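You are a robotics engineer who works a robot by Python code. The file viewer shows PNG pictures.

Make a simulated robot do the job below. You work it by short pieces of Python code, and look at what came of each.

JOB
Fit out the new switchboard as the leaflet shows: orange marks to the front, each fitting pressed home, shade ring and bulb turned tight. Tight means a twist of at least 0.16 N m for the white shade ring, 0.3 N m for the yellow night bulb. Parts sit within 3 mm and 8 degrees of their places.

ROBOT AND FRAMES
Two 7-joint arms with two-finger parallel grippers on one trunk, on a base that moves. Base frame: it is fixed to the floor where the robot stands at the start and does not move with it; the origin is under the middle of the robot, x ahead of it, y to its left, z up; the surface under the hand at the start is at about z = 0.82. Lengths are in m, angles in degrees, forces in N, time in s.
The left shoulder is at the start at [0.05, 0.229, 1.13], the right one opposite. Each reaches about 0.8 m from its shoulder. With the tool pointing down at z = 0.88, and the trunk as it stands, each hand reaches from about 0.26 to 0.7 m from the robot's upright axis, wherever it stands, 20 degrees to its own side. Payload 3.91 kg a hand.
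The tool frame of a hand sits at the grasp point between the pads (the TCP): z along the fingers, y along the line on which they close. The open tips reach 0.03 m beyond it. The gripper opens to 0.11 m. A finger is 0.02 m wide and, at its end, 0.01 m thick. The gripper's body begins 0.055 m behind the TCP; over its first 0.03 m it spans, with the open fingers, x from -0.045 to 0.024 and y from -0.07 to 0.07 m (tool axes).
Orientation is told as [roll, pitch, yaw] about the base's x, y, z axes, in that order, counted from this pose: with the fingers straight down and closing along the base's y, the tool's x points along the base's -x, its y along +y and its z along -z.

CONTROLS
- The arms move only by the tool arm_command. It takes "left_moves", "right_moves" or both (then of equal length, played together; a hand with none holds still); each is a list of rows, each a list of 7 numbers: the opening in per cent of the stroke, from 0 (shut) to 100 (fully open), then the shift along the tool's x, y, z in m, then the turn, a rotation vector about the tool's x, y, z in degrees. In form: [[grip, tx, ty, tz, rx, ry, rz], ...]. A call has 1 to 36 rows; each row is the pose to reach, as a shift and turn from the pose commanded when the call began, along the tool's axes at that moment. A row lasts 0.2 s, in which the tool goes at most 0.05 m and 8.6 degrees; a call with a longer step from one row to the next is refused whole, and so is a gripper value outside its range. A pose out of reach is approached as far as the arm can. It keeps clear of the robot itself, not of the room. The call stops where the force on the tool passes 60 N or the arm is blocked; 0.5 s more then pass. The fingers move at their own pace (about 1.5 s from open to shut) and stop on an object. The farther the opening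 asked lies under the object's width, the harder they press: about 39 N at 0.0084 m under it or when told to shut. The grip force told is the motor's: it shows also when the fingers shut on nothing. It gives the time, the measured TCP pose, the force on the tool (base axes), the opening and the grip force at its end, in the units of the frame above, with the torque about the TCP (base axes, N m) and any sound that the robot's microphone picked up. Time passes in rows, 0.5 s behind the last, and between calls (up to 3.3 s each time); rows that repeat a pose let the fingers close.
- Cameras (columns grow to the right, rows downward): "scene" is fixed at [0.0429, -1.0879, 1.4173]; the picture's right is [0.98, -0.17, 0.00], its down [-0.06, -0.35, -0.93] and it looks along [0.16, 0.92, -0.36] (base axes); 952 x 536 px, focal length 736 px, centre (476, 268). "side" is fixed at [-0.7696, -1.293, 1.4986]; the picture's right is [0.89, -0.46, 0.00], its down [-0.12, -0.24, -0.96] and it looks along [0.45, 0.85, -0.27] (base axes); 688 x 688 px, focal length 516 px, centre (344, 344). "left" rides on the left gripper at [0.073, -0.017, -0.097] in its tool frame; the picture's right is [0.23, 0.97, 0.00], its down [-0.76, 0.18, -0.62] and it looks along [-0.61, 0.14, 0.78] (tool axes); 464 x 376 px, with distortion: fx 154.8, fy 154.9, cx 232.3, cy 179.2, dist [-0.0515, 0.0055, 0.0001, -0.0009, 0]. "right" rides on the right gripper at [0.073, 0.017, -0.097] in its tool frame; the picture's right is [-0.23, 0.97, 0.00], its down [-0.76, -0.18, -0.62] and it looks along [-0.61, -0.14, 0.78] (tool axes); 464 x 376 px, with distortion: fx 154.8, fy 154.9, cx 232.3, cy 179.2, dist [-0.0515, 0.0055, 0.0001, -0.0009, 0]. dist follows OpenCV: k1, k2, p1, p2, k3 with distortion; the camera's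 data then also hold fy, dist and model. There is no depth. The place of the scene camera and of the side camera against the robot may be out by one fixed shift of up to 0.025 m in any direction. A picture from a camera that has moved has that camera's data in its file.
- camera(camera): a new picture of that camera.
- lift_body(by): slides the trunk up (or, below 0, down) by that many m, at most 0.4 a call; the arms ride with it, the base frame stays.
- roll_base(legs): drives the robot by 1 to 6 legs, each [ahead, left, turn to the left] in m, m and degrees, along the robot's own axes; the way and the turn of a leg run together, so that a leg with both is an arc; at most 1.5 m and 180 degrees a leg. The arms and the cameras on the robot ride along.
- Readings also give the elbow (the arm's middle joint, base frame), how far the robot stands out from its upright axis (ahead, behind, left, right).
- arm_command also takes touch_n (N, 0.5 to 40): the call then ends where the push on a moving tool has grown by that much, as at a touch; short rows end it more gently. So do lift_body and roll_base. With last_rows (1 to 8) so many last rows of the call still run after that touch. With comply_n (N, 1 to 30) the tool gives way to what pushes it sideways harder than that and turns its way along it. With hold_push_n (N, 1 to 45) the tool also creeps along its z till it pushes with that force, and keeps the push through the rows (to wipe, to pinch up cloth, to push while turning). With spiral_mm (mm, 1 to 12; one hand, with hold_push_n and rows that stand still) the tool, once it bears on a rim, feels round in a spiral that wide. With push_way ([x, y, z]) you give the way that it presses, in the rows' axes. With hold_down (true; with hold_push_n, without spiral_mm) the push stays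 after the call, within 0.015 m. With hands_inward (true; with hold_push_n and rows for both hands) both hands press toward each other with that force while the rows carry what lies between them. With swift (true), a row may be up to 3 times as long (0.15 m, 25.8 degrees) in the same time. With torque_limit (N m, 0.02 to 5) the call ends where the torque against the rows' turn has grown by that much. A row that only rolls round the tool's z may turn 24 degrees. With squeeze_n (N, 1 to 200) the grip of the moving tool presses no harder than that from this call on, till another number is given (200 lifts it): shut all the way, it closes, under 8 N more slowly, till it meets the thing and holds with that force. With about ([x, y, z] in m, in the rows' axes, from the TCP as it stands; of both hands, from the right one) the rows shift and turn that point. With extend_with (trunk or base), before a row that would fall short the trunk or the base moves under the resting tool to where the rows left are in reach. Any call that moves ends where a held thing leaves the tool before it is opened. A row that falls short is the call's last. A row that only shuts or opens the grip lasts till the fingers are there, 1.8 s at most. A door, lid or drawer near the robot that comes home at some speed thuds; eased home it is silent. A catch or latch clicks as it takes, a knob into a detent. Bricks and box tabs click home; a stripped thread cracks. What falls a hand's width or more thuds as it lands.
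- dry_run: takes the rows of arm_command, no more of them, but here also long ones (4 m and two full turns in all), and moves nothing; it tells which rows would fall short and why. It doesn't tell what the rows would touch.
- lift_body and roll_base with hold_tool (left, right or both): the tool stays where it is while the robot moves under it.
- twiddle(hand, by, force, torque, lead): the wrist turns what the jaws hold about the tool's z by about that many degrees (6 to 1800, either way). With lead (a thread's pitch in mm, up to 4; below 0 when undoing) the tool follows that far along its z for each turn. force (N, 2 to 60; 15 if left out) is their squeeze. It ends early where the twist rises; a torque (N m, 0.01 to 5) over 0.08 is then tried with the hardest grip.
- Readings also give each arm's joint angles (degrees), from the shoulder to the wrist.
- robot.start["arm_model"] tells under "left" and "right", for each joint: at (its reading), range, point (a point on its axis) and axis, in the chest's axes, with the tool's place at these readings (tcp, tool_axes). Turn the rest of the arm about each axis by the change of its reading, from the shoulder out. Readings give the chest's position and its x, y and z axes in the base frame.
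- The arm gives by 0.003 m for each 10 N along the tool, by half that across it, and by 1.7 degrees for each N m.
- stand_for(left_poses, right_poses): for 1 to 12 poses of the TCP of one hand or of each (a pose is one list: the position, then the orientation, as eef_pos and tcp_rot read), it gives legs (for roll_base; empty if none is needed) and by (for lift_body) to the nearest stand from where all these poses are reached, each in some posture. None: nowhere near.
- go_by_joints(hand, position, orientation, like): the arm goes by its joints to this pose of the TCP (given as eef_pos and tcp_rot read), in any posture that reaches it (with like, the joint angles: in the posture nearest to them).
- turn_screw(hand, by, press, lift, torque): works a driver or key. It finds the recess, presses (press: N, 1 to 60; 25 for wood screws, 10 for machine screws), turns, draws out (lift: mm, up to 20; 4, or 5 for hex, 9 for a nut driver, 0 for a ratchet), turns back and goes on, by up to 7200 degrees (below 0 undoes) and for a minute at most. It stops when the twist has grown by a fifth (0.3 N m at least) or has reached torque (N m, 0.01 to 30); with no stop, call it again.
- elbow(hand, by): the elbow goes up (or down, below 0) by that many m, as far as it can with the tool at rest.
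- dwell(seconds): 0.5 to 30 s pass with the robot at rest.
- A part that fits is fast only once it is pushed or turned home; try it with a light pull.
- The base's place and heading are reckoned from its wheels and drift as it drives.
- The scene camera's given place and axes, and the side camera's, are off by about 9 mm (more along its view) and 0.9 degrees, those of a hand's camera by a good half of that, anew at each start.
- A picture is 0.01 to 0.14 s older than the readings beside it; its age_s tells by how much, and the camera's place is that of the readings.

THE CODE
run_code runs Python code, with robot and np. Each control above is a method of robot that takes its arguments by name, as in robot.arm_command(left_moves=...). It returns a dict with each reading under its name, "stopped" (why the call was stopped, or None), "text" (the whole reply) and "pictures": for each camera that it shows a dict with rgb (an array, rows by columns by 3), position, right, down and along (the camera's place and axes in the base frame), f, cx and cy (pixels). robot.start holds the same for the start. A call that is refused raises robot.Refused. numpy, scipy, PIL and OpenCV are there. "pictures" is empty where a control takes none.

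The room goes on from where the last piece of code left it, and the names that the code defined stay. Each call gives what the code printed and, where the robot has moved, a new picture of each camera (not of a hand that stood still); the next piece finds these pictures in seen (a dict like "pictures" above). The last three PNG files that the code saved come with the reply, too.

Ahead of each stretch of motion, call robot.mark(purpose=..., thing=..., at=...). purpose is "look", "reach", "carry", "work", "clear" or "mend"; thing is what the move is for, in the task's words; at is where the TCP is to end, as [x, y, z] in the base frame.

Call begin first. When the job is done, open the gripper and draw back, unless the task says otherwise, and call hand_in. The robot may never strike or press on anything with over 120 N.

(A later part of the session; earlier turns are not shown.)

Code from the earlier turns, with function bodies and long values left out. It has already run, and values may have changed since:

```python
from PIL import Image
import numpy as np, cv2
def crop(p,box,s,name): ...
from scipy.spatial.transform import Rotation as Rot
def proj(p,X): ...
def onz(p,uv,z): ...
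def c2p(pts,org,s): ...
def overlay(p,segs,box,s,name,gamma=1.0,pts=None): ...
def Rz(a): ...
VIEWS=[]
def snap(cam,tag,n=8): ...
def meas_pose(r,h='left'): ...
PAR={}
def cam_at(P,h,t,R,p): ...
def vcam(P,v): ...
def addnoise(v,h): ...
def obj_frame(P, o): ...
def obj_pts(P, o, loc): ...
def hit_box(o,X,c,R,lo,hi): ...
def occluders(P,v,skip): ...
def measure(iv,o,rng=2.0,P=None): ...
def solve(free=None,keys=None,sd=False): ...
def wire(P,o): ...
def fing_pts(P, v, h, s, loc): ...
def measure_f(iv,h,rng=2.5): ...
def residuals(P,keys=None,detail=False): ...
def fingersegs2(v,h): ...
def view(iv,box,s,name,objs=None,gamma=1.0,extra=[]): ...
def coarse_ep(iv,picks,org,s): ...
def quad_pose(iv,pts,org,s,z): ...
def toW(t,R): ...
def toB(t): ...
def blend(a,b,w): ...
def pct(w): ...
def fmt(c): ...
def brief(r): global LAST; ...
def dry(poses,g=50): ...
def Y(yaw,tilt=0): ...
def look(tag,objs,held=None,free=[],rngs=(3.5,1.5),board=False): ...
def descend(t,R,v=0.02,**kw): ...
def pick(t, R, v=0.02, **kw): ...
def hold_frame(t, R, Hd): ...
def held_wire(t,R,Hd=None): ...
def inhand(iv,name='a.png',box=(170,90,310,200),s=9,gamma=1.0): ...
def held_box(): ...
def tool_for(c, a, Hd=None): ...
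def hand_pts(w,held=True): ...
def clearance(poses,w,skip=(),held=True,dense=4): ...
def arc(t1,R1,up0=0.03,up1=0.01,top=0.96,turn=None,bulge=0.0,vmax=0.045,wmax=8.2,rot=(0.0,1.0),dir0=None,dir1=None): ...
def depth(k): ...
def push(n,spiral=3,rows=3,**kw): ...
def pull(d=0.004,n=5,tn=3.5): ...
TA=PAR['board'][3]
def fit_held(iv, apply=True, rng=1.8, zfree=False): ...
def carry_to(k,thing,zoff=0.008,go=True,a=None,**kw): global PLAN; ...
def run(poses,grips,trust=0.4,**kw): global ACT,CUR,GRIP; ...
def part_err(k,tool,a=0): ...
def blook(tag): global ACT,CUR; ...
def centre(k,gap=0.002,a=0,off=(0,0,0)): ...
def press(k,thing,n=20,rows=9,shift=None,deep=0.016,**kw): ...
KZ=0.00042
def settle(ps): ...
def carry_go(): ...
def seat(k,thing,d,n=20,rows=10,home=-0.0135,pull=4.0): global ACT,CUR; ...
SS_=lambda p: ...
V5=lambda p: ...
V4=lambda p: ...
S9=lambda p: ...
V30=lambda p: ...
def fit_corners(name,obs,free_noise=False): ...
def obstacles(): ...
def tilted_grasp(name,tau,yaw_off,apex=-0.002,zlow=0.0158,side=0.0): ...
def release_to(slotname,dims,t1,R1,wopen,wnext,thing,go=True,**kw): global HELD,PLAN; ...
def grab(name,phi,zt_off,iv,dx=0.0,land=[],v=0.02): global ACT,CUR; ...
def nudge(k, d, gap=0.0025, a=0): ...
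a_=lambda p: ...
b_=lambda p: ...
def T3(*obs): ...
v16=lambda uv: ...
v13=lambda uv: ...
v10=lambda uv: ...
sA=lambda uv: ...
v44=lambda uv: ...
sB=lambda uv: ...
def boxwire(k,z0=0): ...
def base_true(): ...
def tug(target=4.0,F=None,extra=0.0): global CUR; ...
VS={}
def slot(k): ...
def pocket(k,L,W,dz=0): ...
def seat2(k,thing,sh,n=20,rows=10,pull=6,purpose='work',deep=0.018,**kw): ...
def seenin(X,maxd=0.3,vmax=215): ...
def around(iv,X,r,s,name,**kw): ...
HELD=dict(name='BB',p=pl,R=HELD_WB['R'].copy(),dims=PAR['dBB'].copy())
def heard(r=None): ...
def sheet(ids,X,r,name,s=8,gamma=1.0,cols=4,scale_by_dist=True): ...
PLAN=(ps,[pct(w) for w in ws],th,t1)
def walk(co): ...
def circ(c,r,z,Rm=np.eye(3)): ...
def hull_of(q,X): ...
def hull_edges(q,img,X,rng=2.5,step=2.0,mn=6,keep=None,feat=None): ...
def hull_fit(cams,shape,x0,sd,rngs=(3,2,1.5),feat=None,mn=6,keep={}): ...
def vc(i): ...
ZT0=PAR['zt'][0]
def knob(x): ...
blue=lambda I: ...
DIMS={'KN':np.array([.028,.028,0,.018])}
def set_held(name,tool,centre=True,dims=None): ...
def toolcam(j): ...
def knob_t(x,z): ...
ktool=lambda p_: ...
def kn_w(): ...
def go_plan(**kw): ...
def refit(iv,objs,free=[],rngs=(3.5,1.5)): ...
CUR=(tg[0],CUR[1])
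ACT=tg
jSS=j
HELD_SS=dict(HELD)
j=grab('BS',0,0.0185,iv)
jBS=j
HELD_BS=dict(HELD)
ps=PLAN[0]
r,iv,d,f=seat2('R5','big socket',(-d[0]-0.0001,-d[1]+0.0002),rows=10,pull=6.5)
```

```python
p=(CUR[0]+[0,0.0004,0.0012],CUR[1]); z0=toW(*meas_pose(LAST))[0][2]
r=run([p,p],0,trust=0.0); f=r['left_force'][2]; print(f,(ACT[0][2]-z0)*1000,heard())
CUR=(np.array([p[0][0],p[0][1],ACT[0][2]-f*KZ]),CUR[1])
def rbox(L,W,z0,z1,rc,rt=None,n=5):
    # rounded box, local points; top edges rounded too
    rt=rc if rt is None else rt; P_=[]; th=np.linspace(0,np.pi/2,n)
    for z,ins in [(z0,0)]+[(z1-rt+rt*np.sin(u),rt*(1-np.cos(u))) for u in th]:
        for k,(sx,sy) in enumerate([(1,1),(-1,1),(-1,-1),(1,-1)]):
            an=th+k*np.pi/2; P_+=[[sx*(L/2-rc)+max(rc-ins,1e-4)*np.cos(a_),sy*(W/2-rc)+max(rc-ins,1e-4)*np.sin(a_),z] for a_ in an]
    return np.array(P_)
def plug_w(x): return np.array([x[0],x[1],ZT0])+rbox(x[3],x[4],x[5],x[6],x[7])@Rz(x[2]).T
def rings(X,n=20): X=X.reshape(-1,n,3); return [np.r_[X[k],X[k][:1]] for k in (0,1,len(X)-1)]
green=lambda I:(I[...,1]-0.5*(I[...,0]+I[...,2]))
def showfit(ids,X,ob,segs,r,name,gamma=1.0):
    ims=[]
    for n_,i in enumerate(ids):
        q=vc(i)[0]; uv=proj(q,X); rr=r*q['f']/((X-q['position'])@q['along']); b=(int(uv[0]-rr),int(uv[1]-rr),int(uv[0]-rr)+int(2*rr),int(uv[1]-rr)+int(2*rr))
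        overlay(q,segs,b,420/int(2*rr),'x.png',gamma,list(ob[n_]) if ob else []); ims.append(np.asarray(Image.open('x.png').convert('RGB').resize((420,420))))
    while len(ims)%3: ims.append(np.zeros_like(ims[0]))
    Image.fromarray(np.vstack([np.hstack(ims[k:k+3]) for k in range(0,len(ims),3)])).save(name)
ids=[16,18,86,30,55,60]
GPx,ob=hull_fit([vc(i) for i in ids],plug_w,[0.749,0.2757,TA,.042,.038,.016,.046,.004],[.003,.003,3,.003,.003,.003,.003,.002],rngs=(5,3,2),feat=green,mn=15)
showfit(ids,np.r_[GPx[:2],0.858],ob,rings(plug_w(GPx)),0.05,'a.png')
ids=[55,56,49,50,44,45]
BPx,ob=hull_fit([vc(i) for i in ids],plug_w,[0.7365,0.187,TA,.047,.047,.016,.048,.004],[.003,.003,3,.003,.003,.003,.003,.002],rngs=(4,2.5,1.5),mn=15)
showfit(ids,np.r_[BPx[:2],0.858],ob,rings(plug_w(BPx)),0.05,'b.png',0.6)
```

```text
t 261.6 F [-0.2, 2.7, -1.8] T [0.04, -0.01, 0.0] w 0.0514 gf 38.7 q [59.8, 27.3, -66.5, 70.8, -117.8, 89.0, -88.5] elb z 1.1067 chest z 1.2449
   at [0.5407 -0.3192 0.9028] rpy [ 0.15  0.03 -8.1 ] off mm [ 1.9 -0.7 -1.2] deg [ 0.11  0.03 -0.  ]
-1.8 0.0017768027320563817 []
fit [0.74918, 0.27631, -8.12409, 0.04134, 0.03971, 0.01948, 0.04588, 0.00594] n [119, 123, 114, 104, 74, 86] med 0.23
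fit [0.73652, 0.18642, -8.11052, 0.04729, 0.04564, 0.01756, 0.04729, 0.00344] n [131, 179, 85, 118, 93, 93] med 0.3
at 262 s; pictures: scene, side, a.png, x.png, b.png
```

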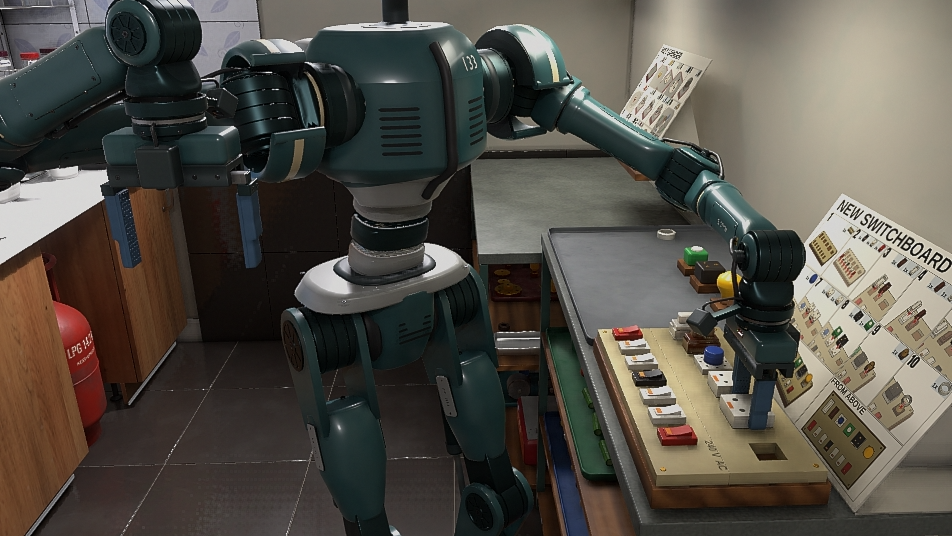

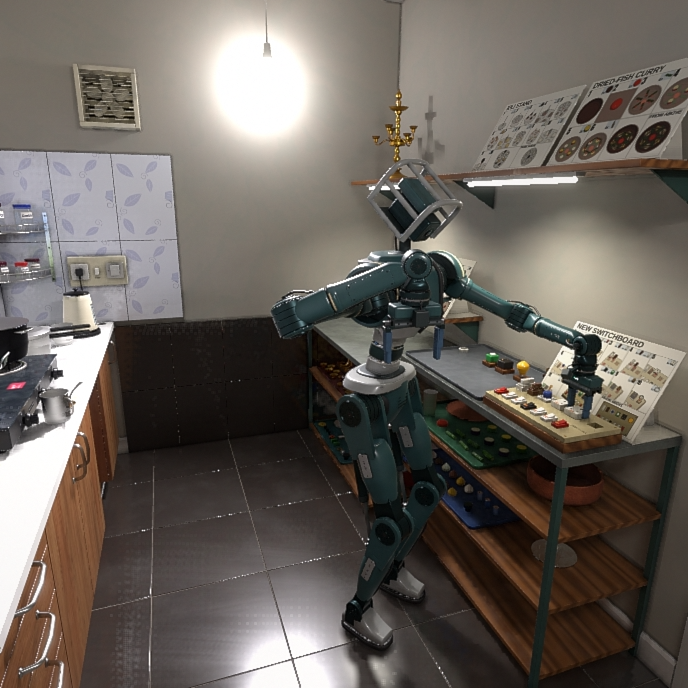

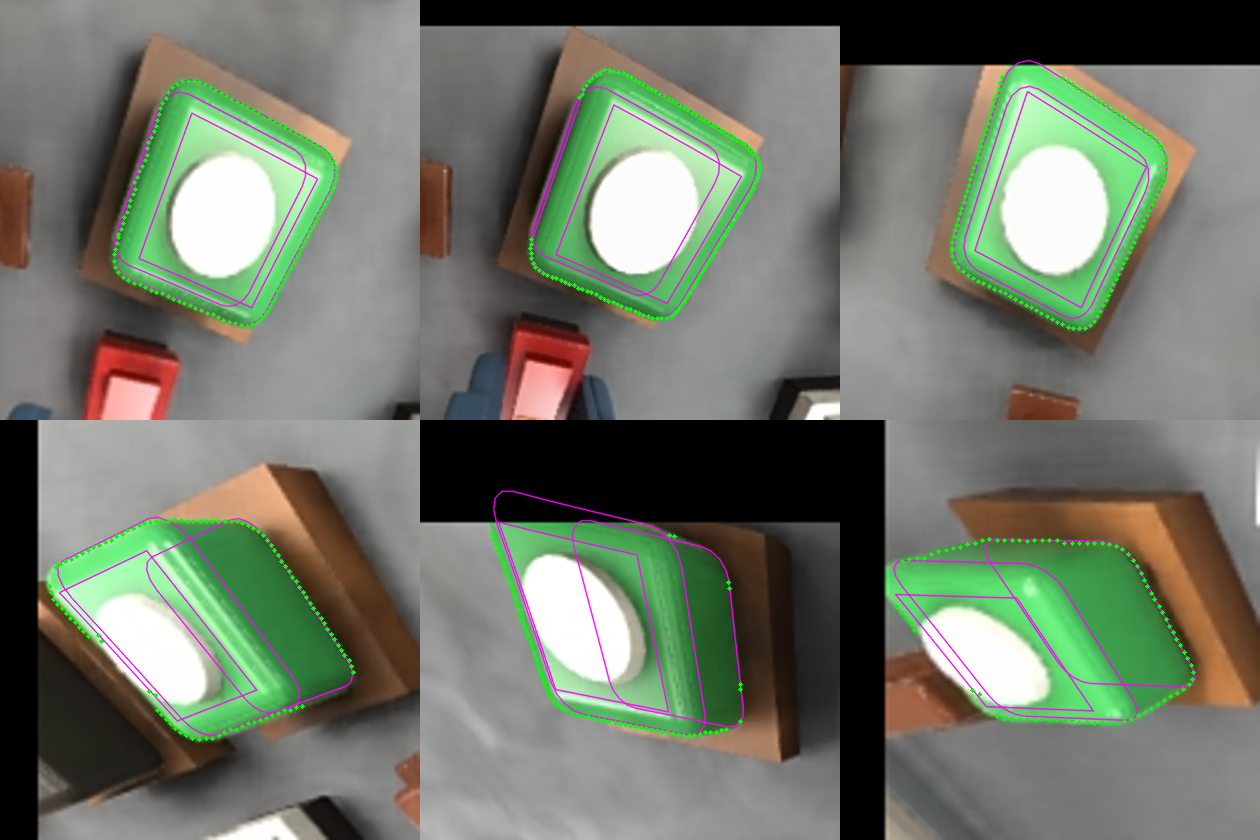

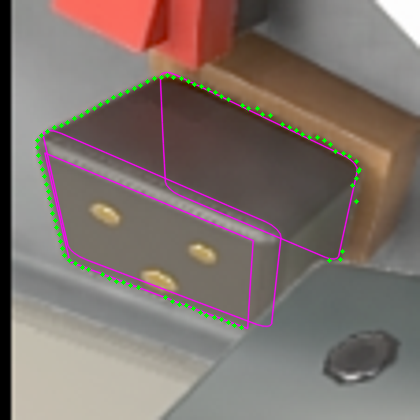

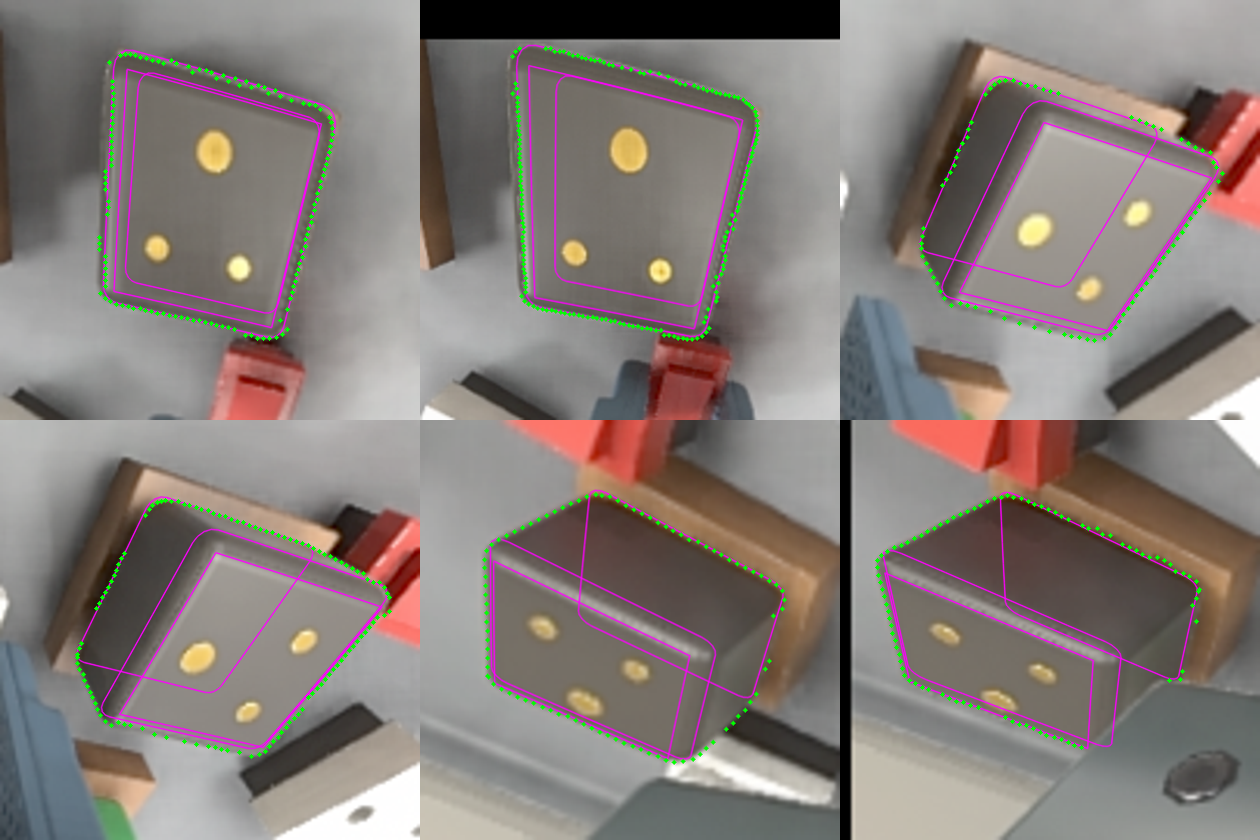

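```python
def blob(img,uv,r=5,dark=True):
    G=img.astype(float).mean(2); u,v=uv
    for it in range(3):
        ys,xs=np.mgrid[int(v)-r-1:int(v)+r+2,int(u)-r-1:int(u)+r+2]; g=G[ys,xs]; rr=np.hypot(xs-u,ys-v); ring=(rr>r-0.7)&(rr<=r+0.8)
        A=np.c_[np.ones(ring.sum()),xs[ring]-u,ys[ring]-v]; co=np.linalg.lstsq(A,g[ring],rcond=None)[0]; bg=co[0]+co[1]*(xs-u)+co[2]*(ys-v)
        w=((bg-g)/bg if dark else (g-bg))*(rr<=r-0.5); w=np.clip(w/ (0.6*w.max())-0.25,0,1); u,v=(w*xs).sum()/w.sum(),(w*ys).sum()/w.sum()
    return np.array([u,v])
HOLES={}
for nm,jj,Hd,cs,r_b in(('SS',jSS,HELD_SS,[(524,566),(689,601),(566,725)],6),('BS',jBS,HELD_BS,[(502,523),(730,573),(562,738)],7)):
    q,img=toolcam(jj); out=[]
    for cpt in cs:
        uv=blob(img,c2p(cpt,(150,70),7),r_b); X=onz(q,uv,Hd['p'][2]-0.0328); out.append(Hd['R'].T@(X-Hd['p']))
    HOLES[nm]=np.array(out); print(nm,np.round(HOLES[nm]*1000,2).tolist())
PAR['GP']=np.array([GPx[0],GPx[1],TA]); PAR['BP']=np.array([BPx[0],BPx[1],TA])
DIMS['GP']=np.array([.042,.040,.016,.046]); DIMS['BP']=np.array([.048,.046,.016,.048])
p=PAR['GP']; t1=np.array([p[0],p[1],ZT0+0.022+0.03+0.045]); BSD=(.0526,.0526,.019)
release_to('R5',BSD,t1,Y(p[2]),0.061,0.058,'green plug',go=False,top=0.985,up0=0.035,turn=0,bulge=-0.04)
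print(dry(PLAN[0]+[(t1-[0,0,0.045],Y(p[2]))]))
```

```text
SS [[-7.6, -9.47, 32.79], [-7.65, 9.27, 32.79], [12.34, -0.25, 32.81]]
BS [[-11.38, -12.59, 32.8], [-11.21, 12.69, 32.8], [15.2, 0.0, 32.81]]
19 {'R5': (3.4, 0), 'R4': (5.4, 0), 'board': (9.6, 0), 'GP': (18.8, 18), 'BP': (32.3, 18)} every row is in reach
every row is in reach
at 262 s; pictures: scene, side
```

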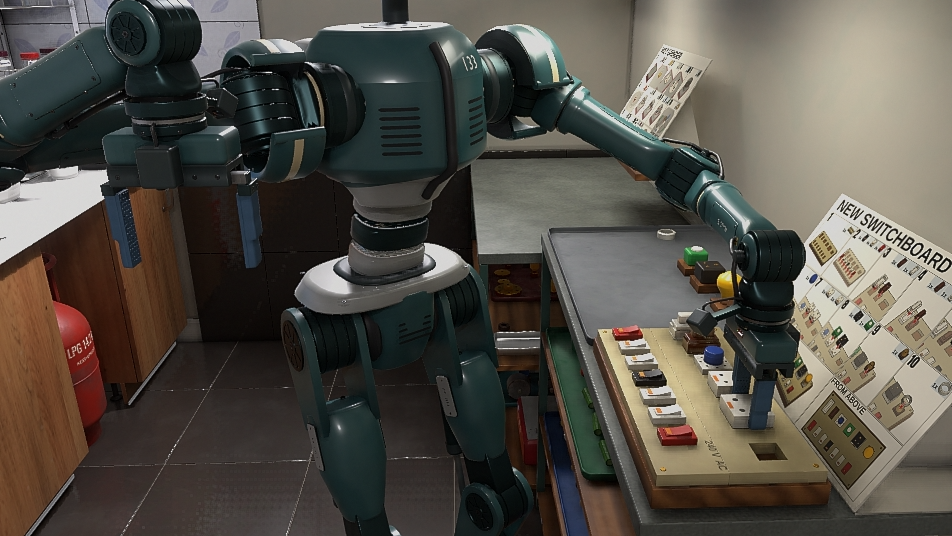

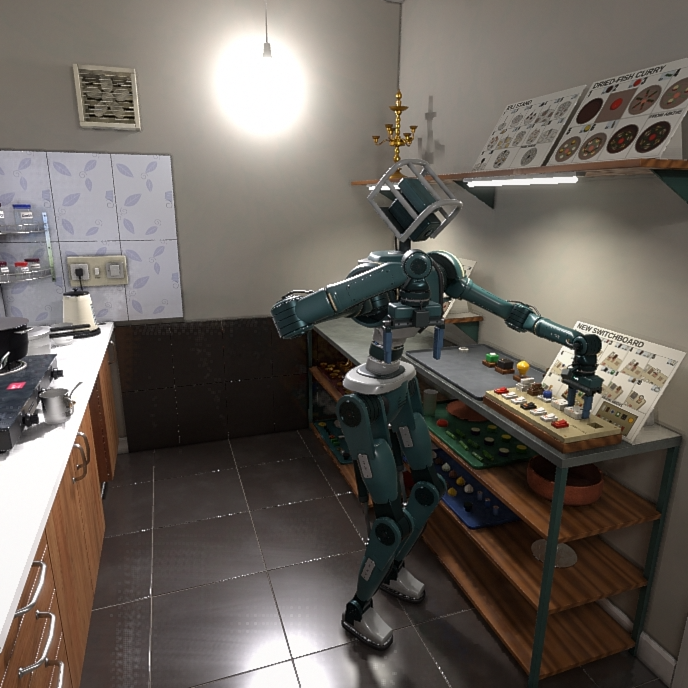

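```python
go_plan(); print(heard())
snap('left','GP hover'); iv=len(VIEWS)-1; addnoise(VIEWS[iv],'left')
GPs=np.array([.042,.040,.018,.046,.006])
x,ob=hull_fit([vc(iv)],lambda x:plug_w(np.r_[x,GPx[3:]]),GPx[:3],[.003,.003,1],feat=green,mn=15)
view(iv,(150,70,330,210),7,'a.png',objs=[],extra=rings(plug_w(np.r_[x,GPx[3:]])))
```

```text
t 266.5 F [0.4, -0.3, 0.7] T [-0.03, -0.01, 0.02] w 0.0572 gf 0.1 q [47.1, 116.6, -98.2, 92.8, -66.8, 43.5, -162.0] elb z 1.3233 chest z 1.2419
   at [0.7501 0.2751 0.9222] rpy [-0.3  -0.18 -8.01] off mm [ 1.  -1.3  0.2] deg [-0.32 -0.14  0.1 ]
[]
fit [0.74912, 0.27636, -8.15682] n [79] med 0.14
at 267 s; pictures: scene, left, side, a.png
```

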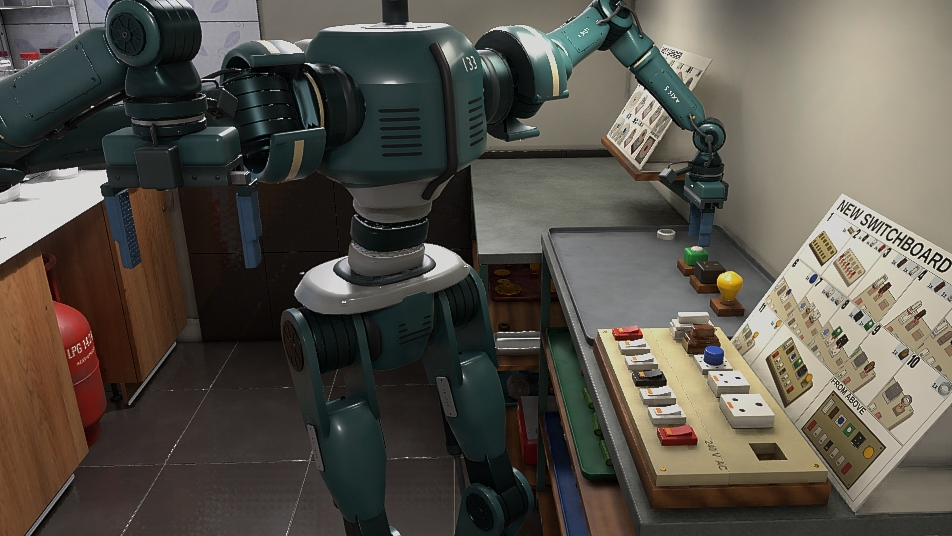

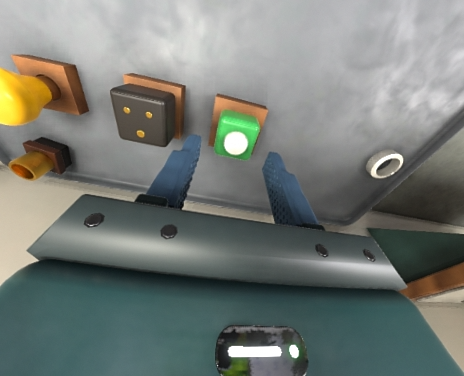

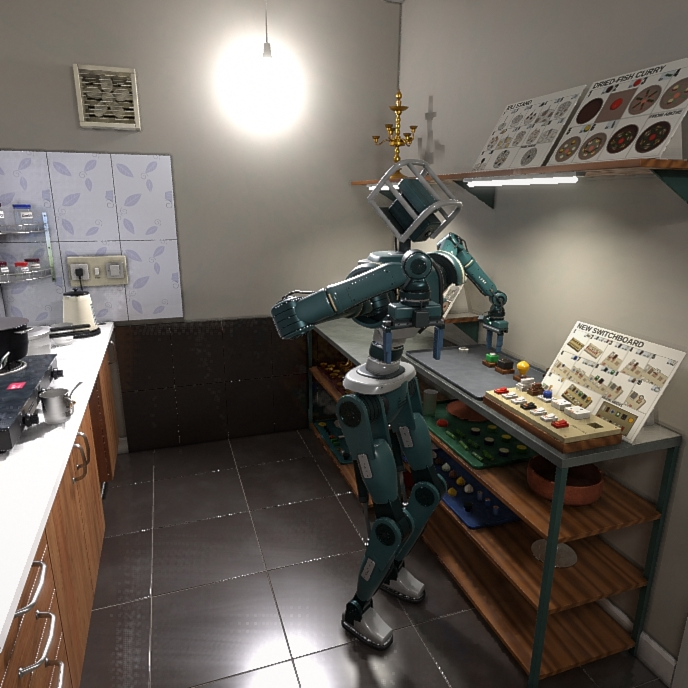

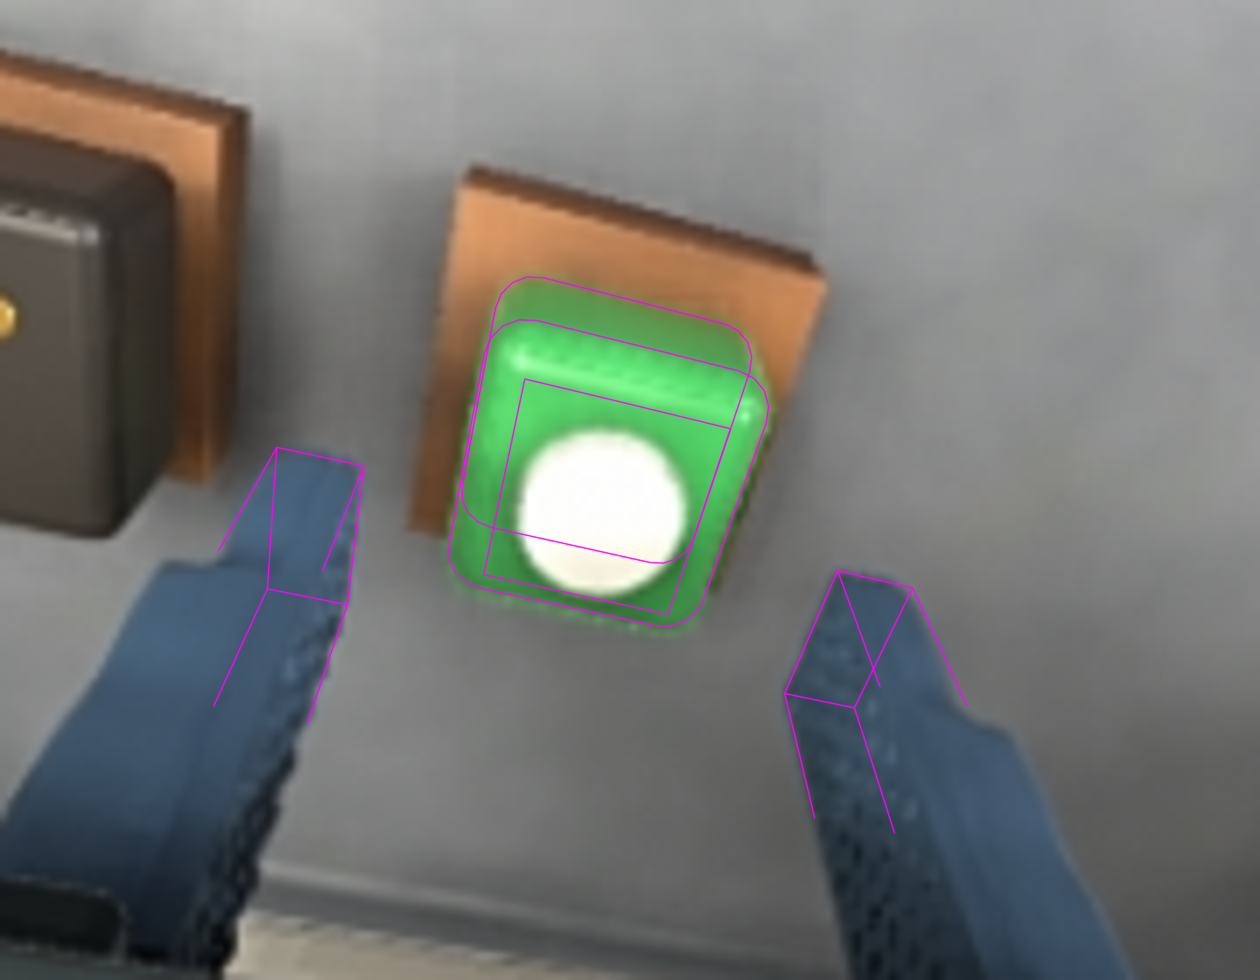

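```python
ivGPh=iv
j=grab('GP',0,0.0225,iv); jGP=j
def plug_t(x,S,z): return np.array([x[0],x[1],z])+rbox(*S)@(Rot.from_euler('z',x[2],degrees=True).as_matrix()@HELD['R']).T
q,img=toolcam(j)
x2,ob=hull_fit([(q,img)],lambda x:plug_t(x,GPx[3:],HELD['p'][2]),[HELD['p'][0],0,0],[.002,.0005,0.5],feat=green,mn=15)
overlay(q,rings(plug_t(x2,GPx[3:],HELD['p'][2])),(170,100,310,210),9,'a.png',1.0,list(ob[0]))
```

```text
t 268.6 F [0.1, -0.3, 0.9] T [0.01, 0.02, 0.0] w 0.0391 gf 38.4 q [47.5, 110.4, -104.9, 88.6, -64.8, 37.0, -163.2] elb z 1.3011 chest z 1.2419 left_mean force: [-0.02, -0.14, 0.1]
   at [0.7495 0.2769 0.8765] rpy [-0.28 -0.19 -7.96] off mm [ 0.3  0.5 -1. ] deg [-0.31 -0.15  0.15]
held GP [ 0.3  0.  51.8]
fit [-0.00032, 4e-05, -0.15194] n [53] med 0.14
at 269 s; pictures: scene, left, side, a.png
```

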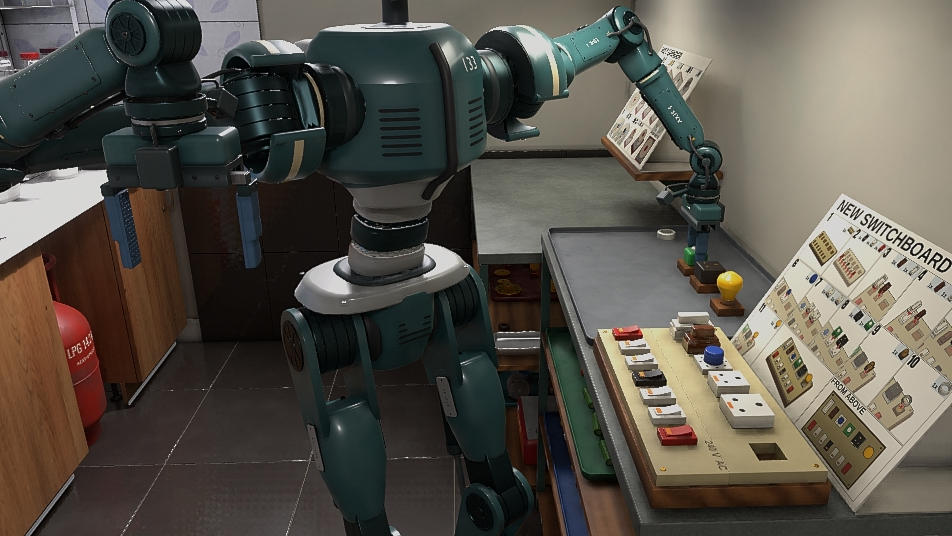

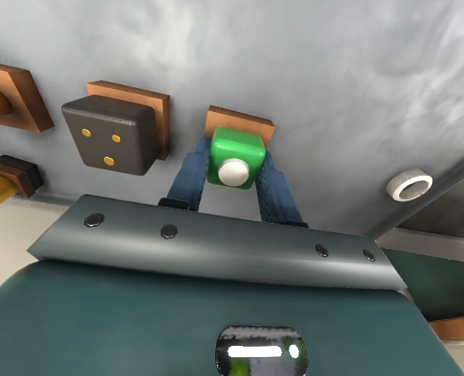

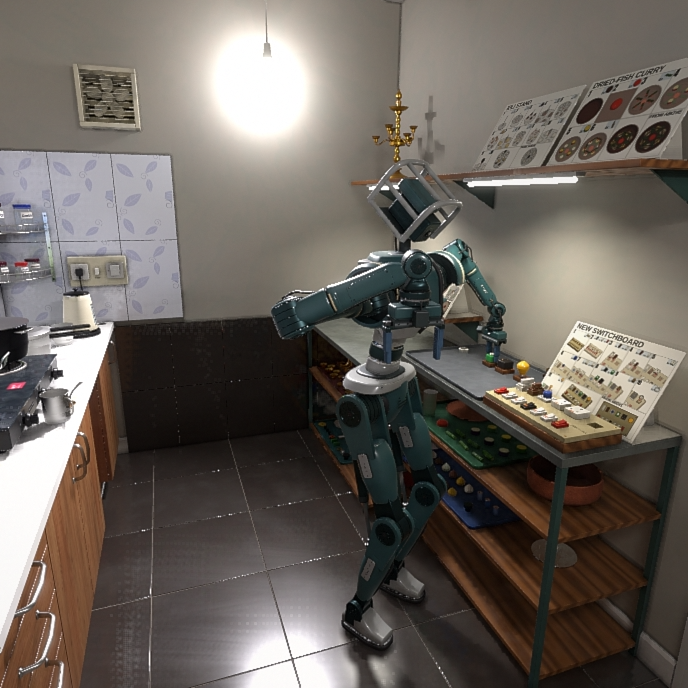

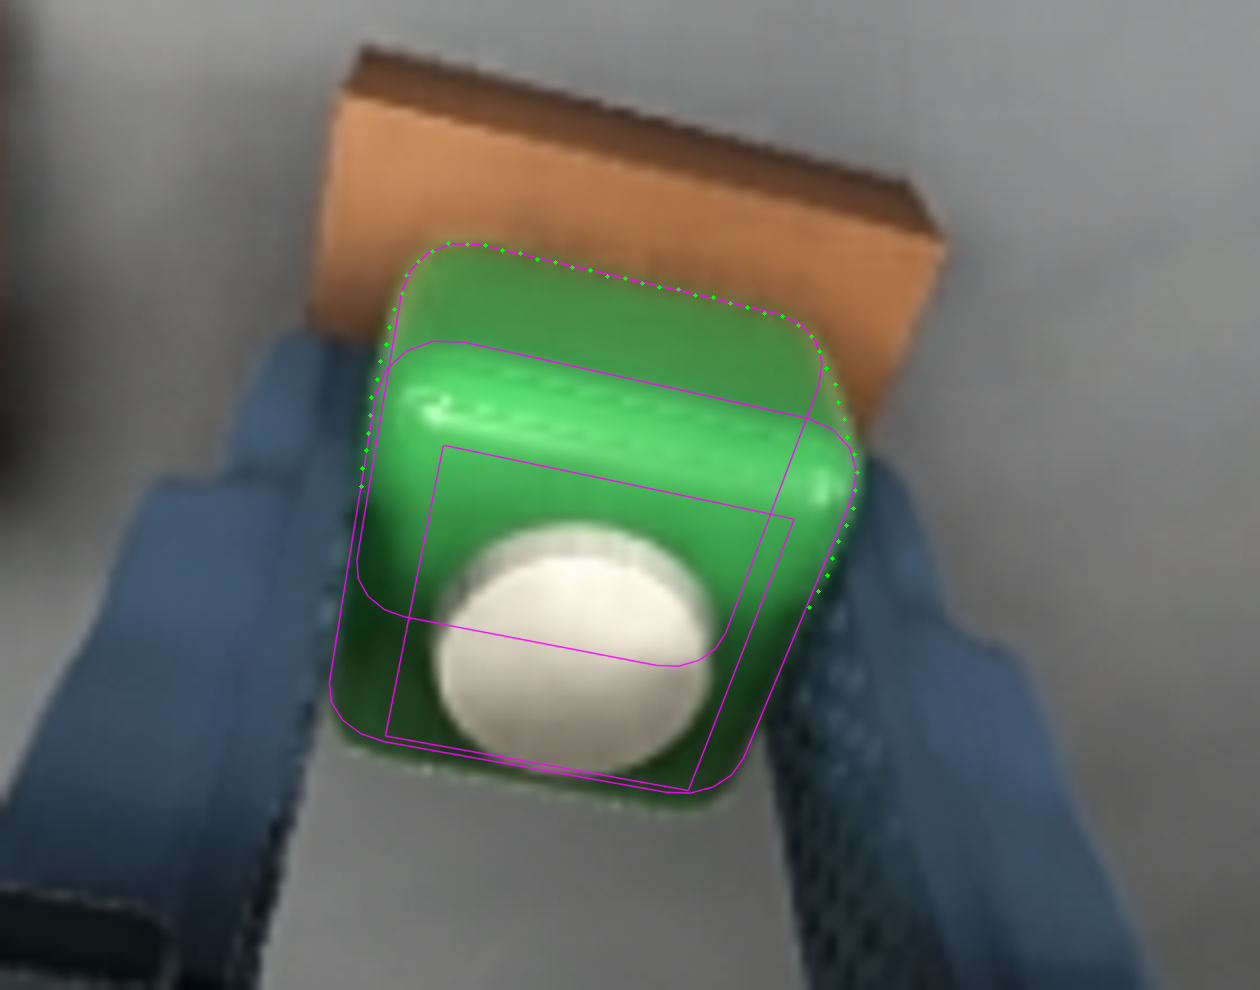

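```python
def rbox2(L,W,z0,z1,rc,n=5):
    P_=[]; th=np.linspace(0,np.pi/2,n)
    for z,ins in [(z0+rc-rc*np.sin(u),rc*(1-np.cos(u))) for u in th[::-1]]+[(z1-rc+rc*np.sin(u),rc*(1-np.cos(u))) for u in th]:
        for k,(sx,sy) in enumerate([(1,1),(-1,1),(-1,-1),(1,-1)]):
            an=th+k*np.pi/2; P_+=[[sx*(L/2-rc)+max(rc-ins,1e-4)*np.cos(a_),sy*(W/2-rc)+max(rc-ins,1e-4)*np.sin(a_),z] for a_ in an]
    return np.array(P_)
def rings2(X): X=X.reshape(-1,20,3); return [np.r_[X[k],X[k][:1]] for k in (4,5,9)]
def plug_w2(x): return np.array([x[0],x[1],ZT0])+rbox2(*x[3:8])@Rz(x[2]).T
ids=[16,18,86,30,60,ivGPh]
gn=lambda I:400*(I[...,1]-0.5*(I[...,0]+I[...,2]))/(I.sum(2)+150)
mixf=lambda I:np.stack([I[...,1]-0.5*(I[...,0]+I[...,2]),0.7*I.mean(2)],-1)
GP2,ob=hull_fit([vc(i) for i in ids],plug_w2,[*GPx[:3],.042,.040,.016,.046,.005],[.003,.003,1,.003,.003,.003,.003,.002],rngs=(2.5,1.5,1.5),feat=mixf,mn=12)
showfit(ids,np.r_[GPx[:2],0.858],ob,rings2(plug_w2(GP2)),0.045,'b.png')
def plug_t2(x,S): return np.array([x[0],x[1],x[2]])+rbox2(*S)@HELD['R'].T
uv0=proj(q,HELD['p']-[0,0,0.03])
x2,ob=hull_fit([(q,img)],lambda x:plug_t2(x,GP2[3:]),[0,0,HELD['p'][2]],[.002,.0003,0.001],rngs=(3,2,1.5),feat=mixf,mn=12,keep={0:lambda p_:abs((p_-uv0)@np.array([0.97,0.23]))<19})
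overlay(q,rings2(plug_t2(x2,GP2[3:])),(170,100,310,210),9,'a.png',1.0,list(ob[0]))
```

```text
fit [0.74952, 0.27634, -8.22581, 0.0419, 0.03994, 0.01509, 0.04664, 0.00675] n [118, 155, 115, 124, 99, 79] med 0.26
fit [-0.00052, -5e-05, 0.05284] n [35] med 0.15
at 269 s; pictures: x.png, b.png, a.png
```

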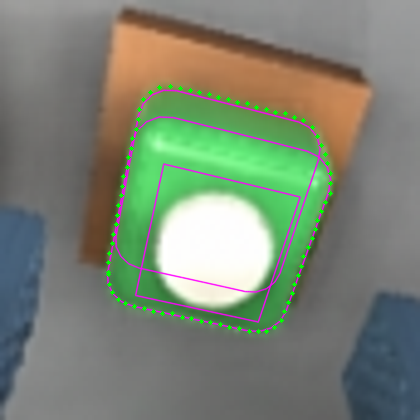

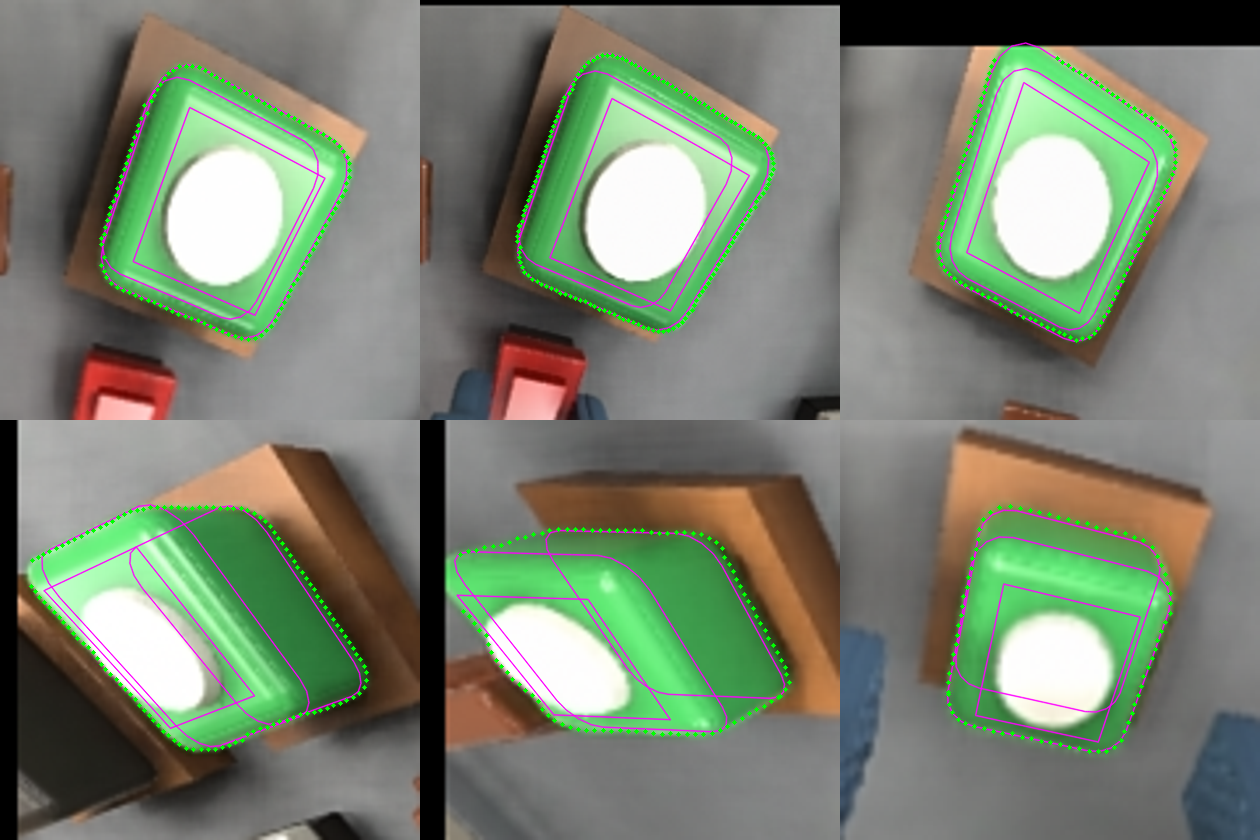

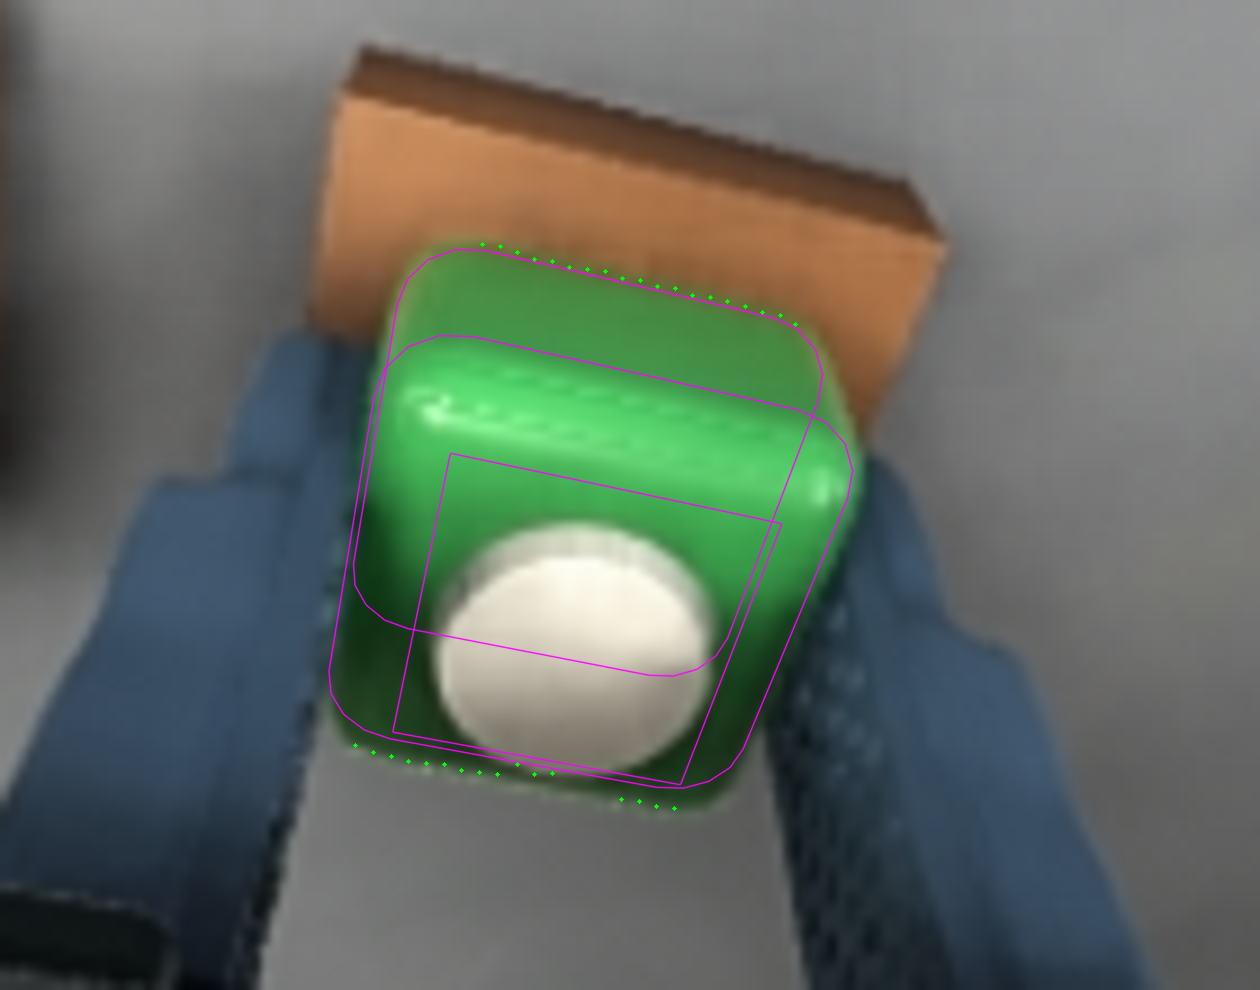

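```python
HELD['p']=np.array([-0.0004,0,0.0523]); VIEWS[j]['held']=held_box()
VS['SSp']=('R4',(0.0,0.0001,0.019),0); VS['BSp']=('R5',(0.0,0.0001,0.019),0)
carry_to('SSp','green plug',go=False,top=1.0,up0=0.05,up1=0.02,bulge=-0.05,zoff=0.008)
ps=PLAN[0]; print(np.round([p_[0] for p_ in ps[:5]],4)); print(dry(ps+[(ps[-1][0]-[0,0,0.03],ps[-1][1])],0))
```

```text
19 {'R4': (8.0, 18), 'R3': (22.0, 18), 'R5': (23.2, 18), 'board': (27.0, 18), 'BP': (32.7, 0)} every row is in reach
[[0.7494 0.2767 0.8883]
 [0.7494 0.2767 0.9165]
 [0.7427 0.2698 0.9513]
 [0.7194 0.2424 0.9731]
 [0.6949 0.2095 0.9841]]
every row is in reach
at 269 s; pictures: scene, side
```

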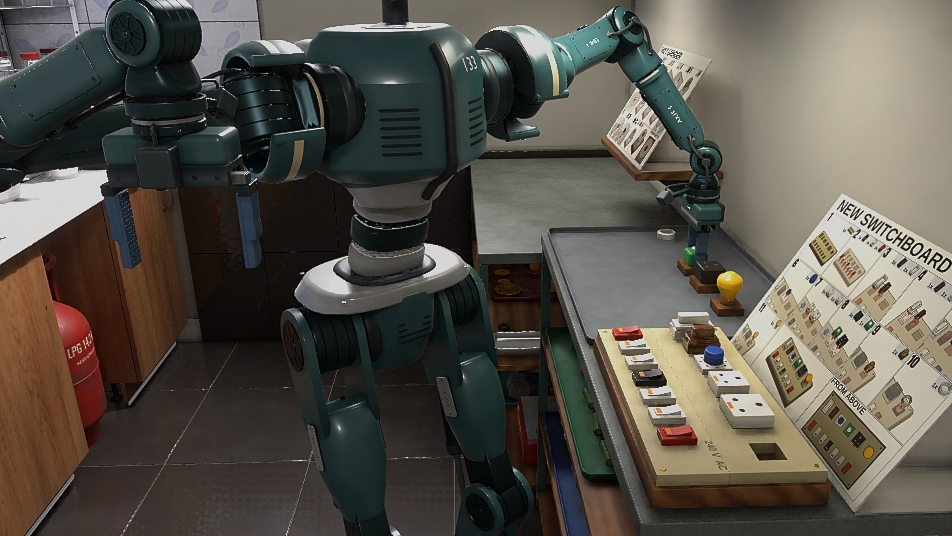

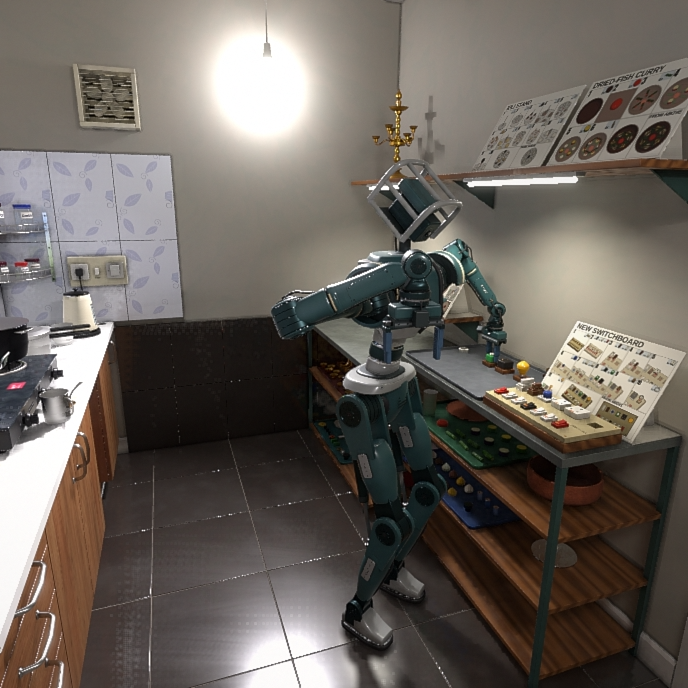

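```python
c,a=slot('SSp'); robot.mark(purpose='carry',thing='green plug',at=toB(c+[0,0,0.037]))
r=run([(CUR[0]+[0,0,z],CUR[1]) for z in(0.005,0.015,0.032,0.052)],0,trust=0.0)
CUR=(np.array([0.7494,0.2767,ps[0][0][2]-0.0115+0.052]),CUR[1]) if False else CUR
print(CUR[0],ACT[0])
snap('scene','GP up'); isc=len(VIEWS)-1; crop(VIEWS[isc]['p'],(660,200,750,300),10,'a.png')
```

```text
t 270.0 F [0.3, 0.5, -0.3] T [-0.01, 0.03, 0.01] w 0.0391 gf 38.4 q [48.0, 117.8, -97.7, 93.5, -67.5, 45.0, -161.8] elb z 1.3271 chest z 1.2414
   at [0.7500 0.2762 0.9295] rpy [-0.24 -0.16 -8.01] off mm [ 0.6 -0.5  0.6] deg [-0.22 -0.11  0.08]
[0.74937545 0.27667114 0.92887904] [0.74995351 0.2762059  0.92947001]
at 270 s; pictures: scene, left, side, a.png
```

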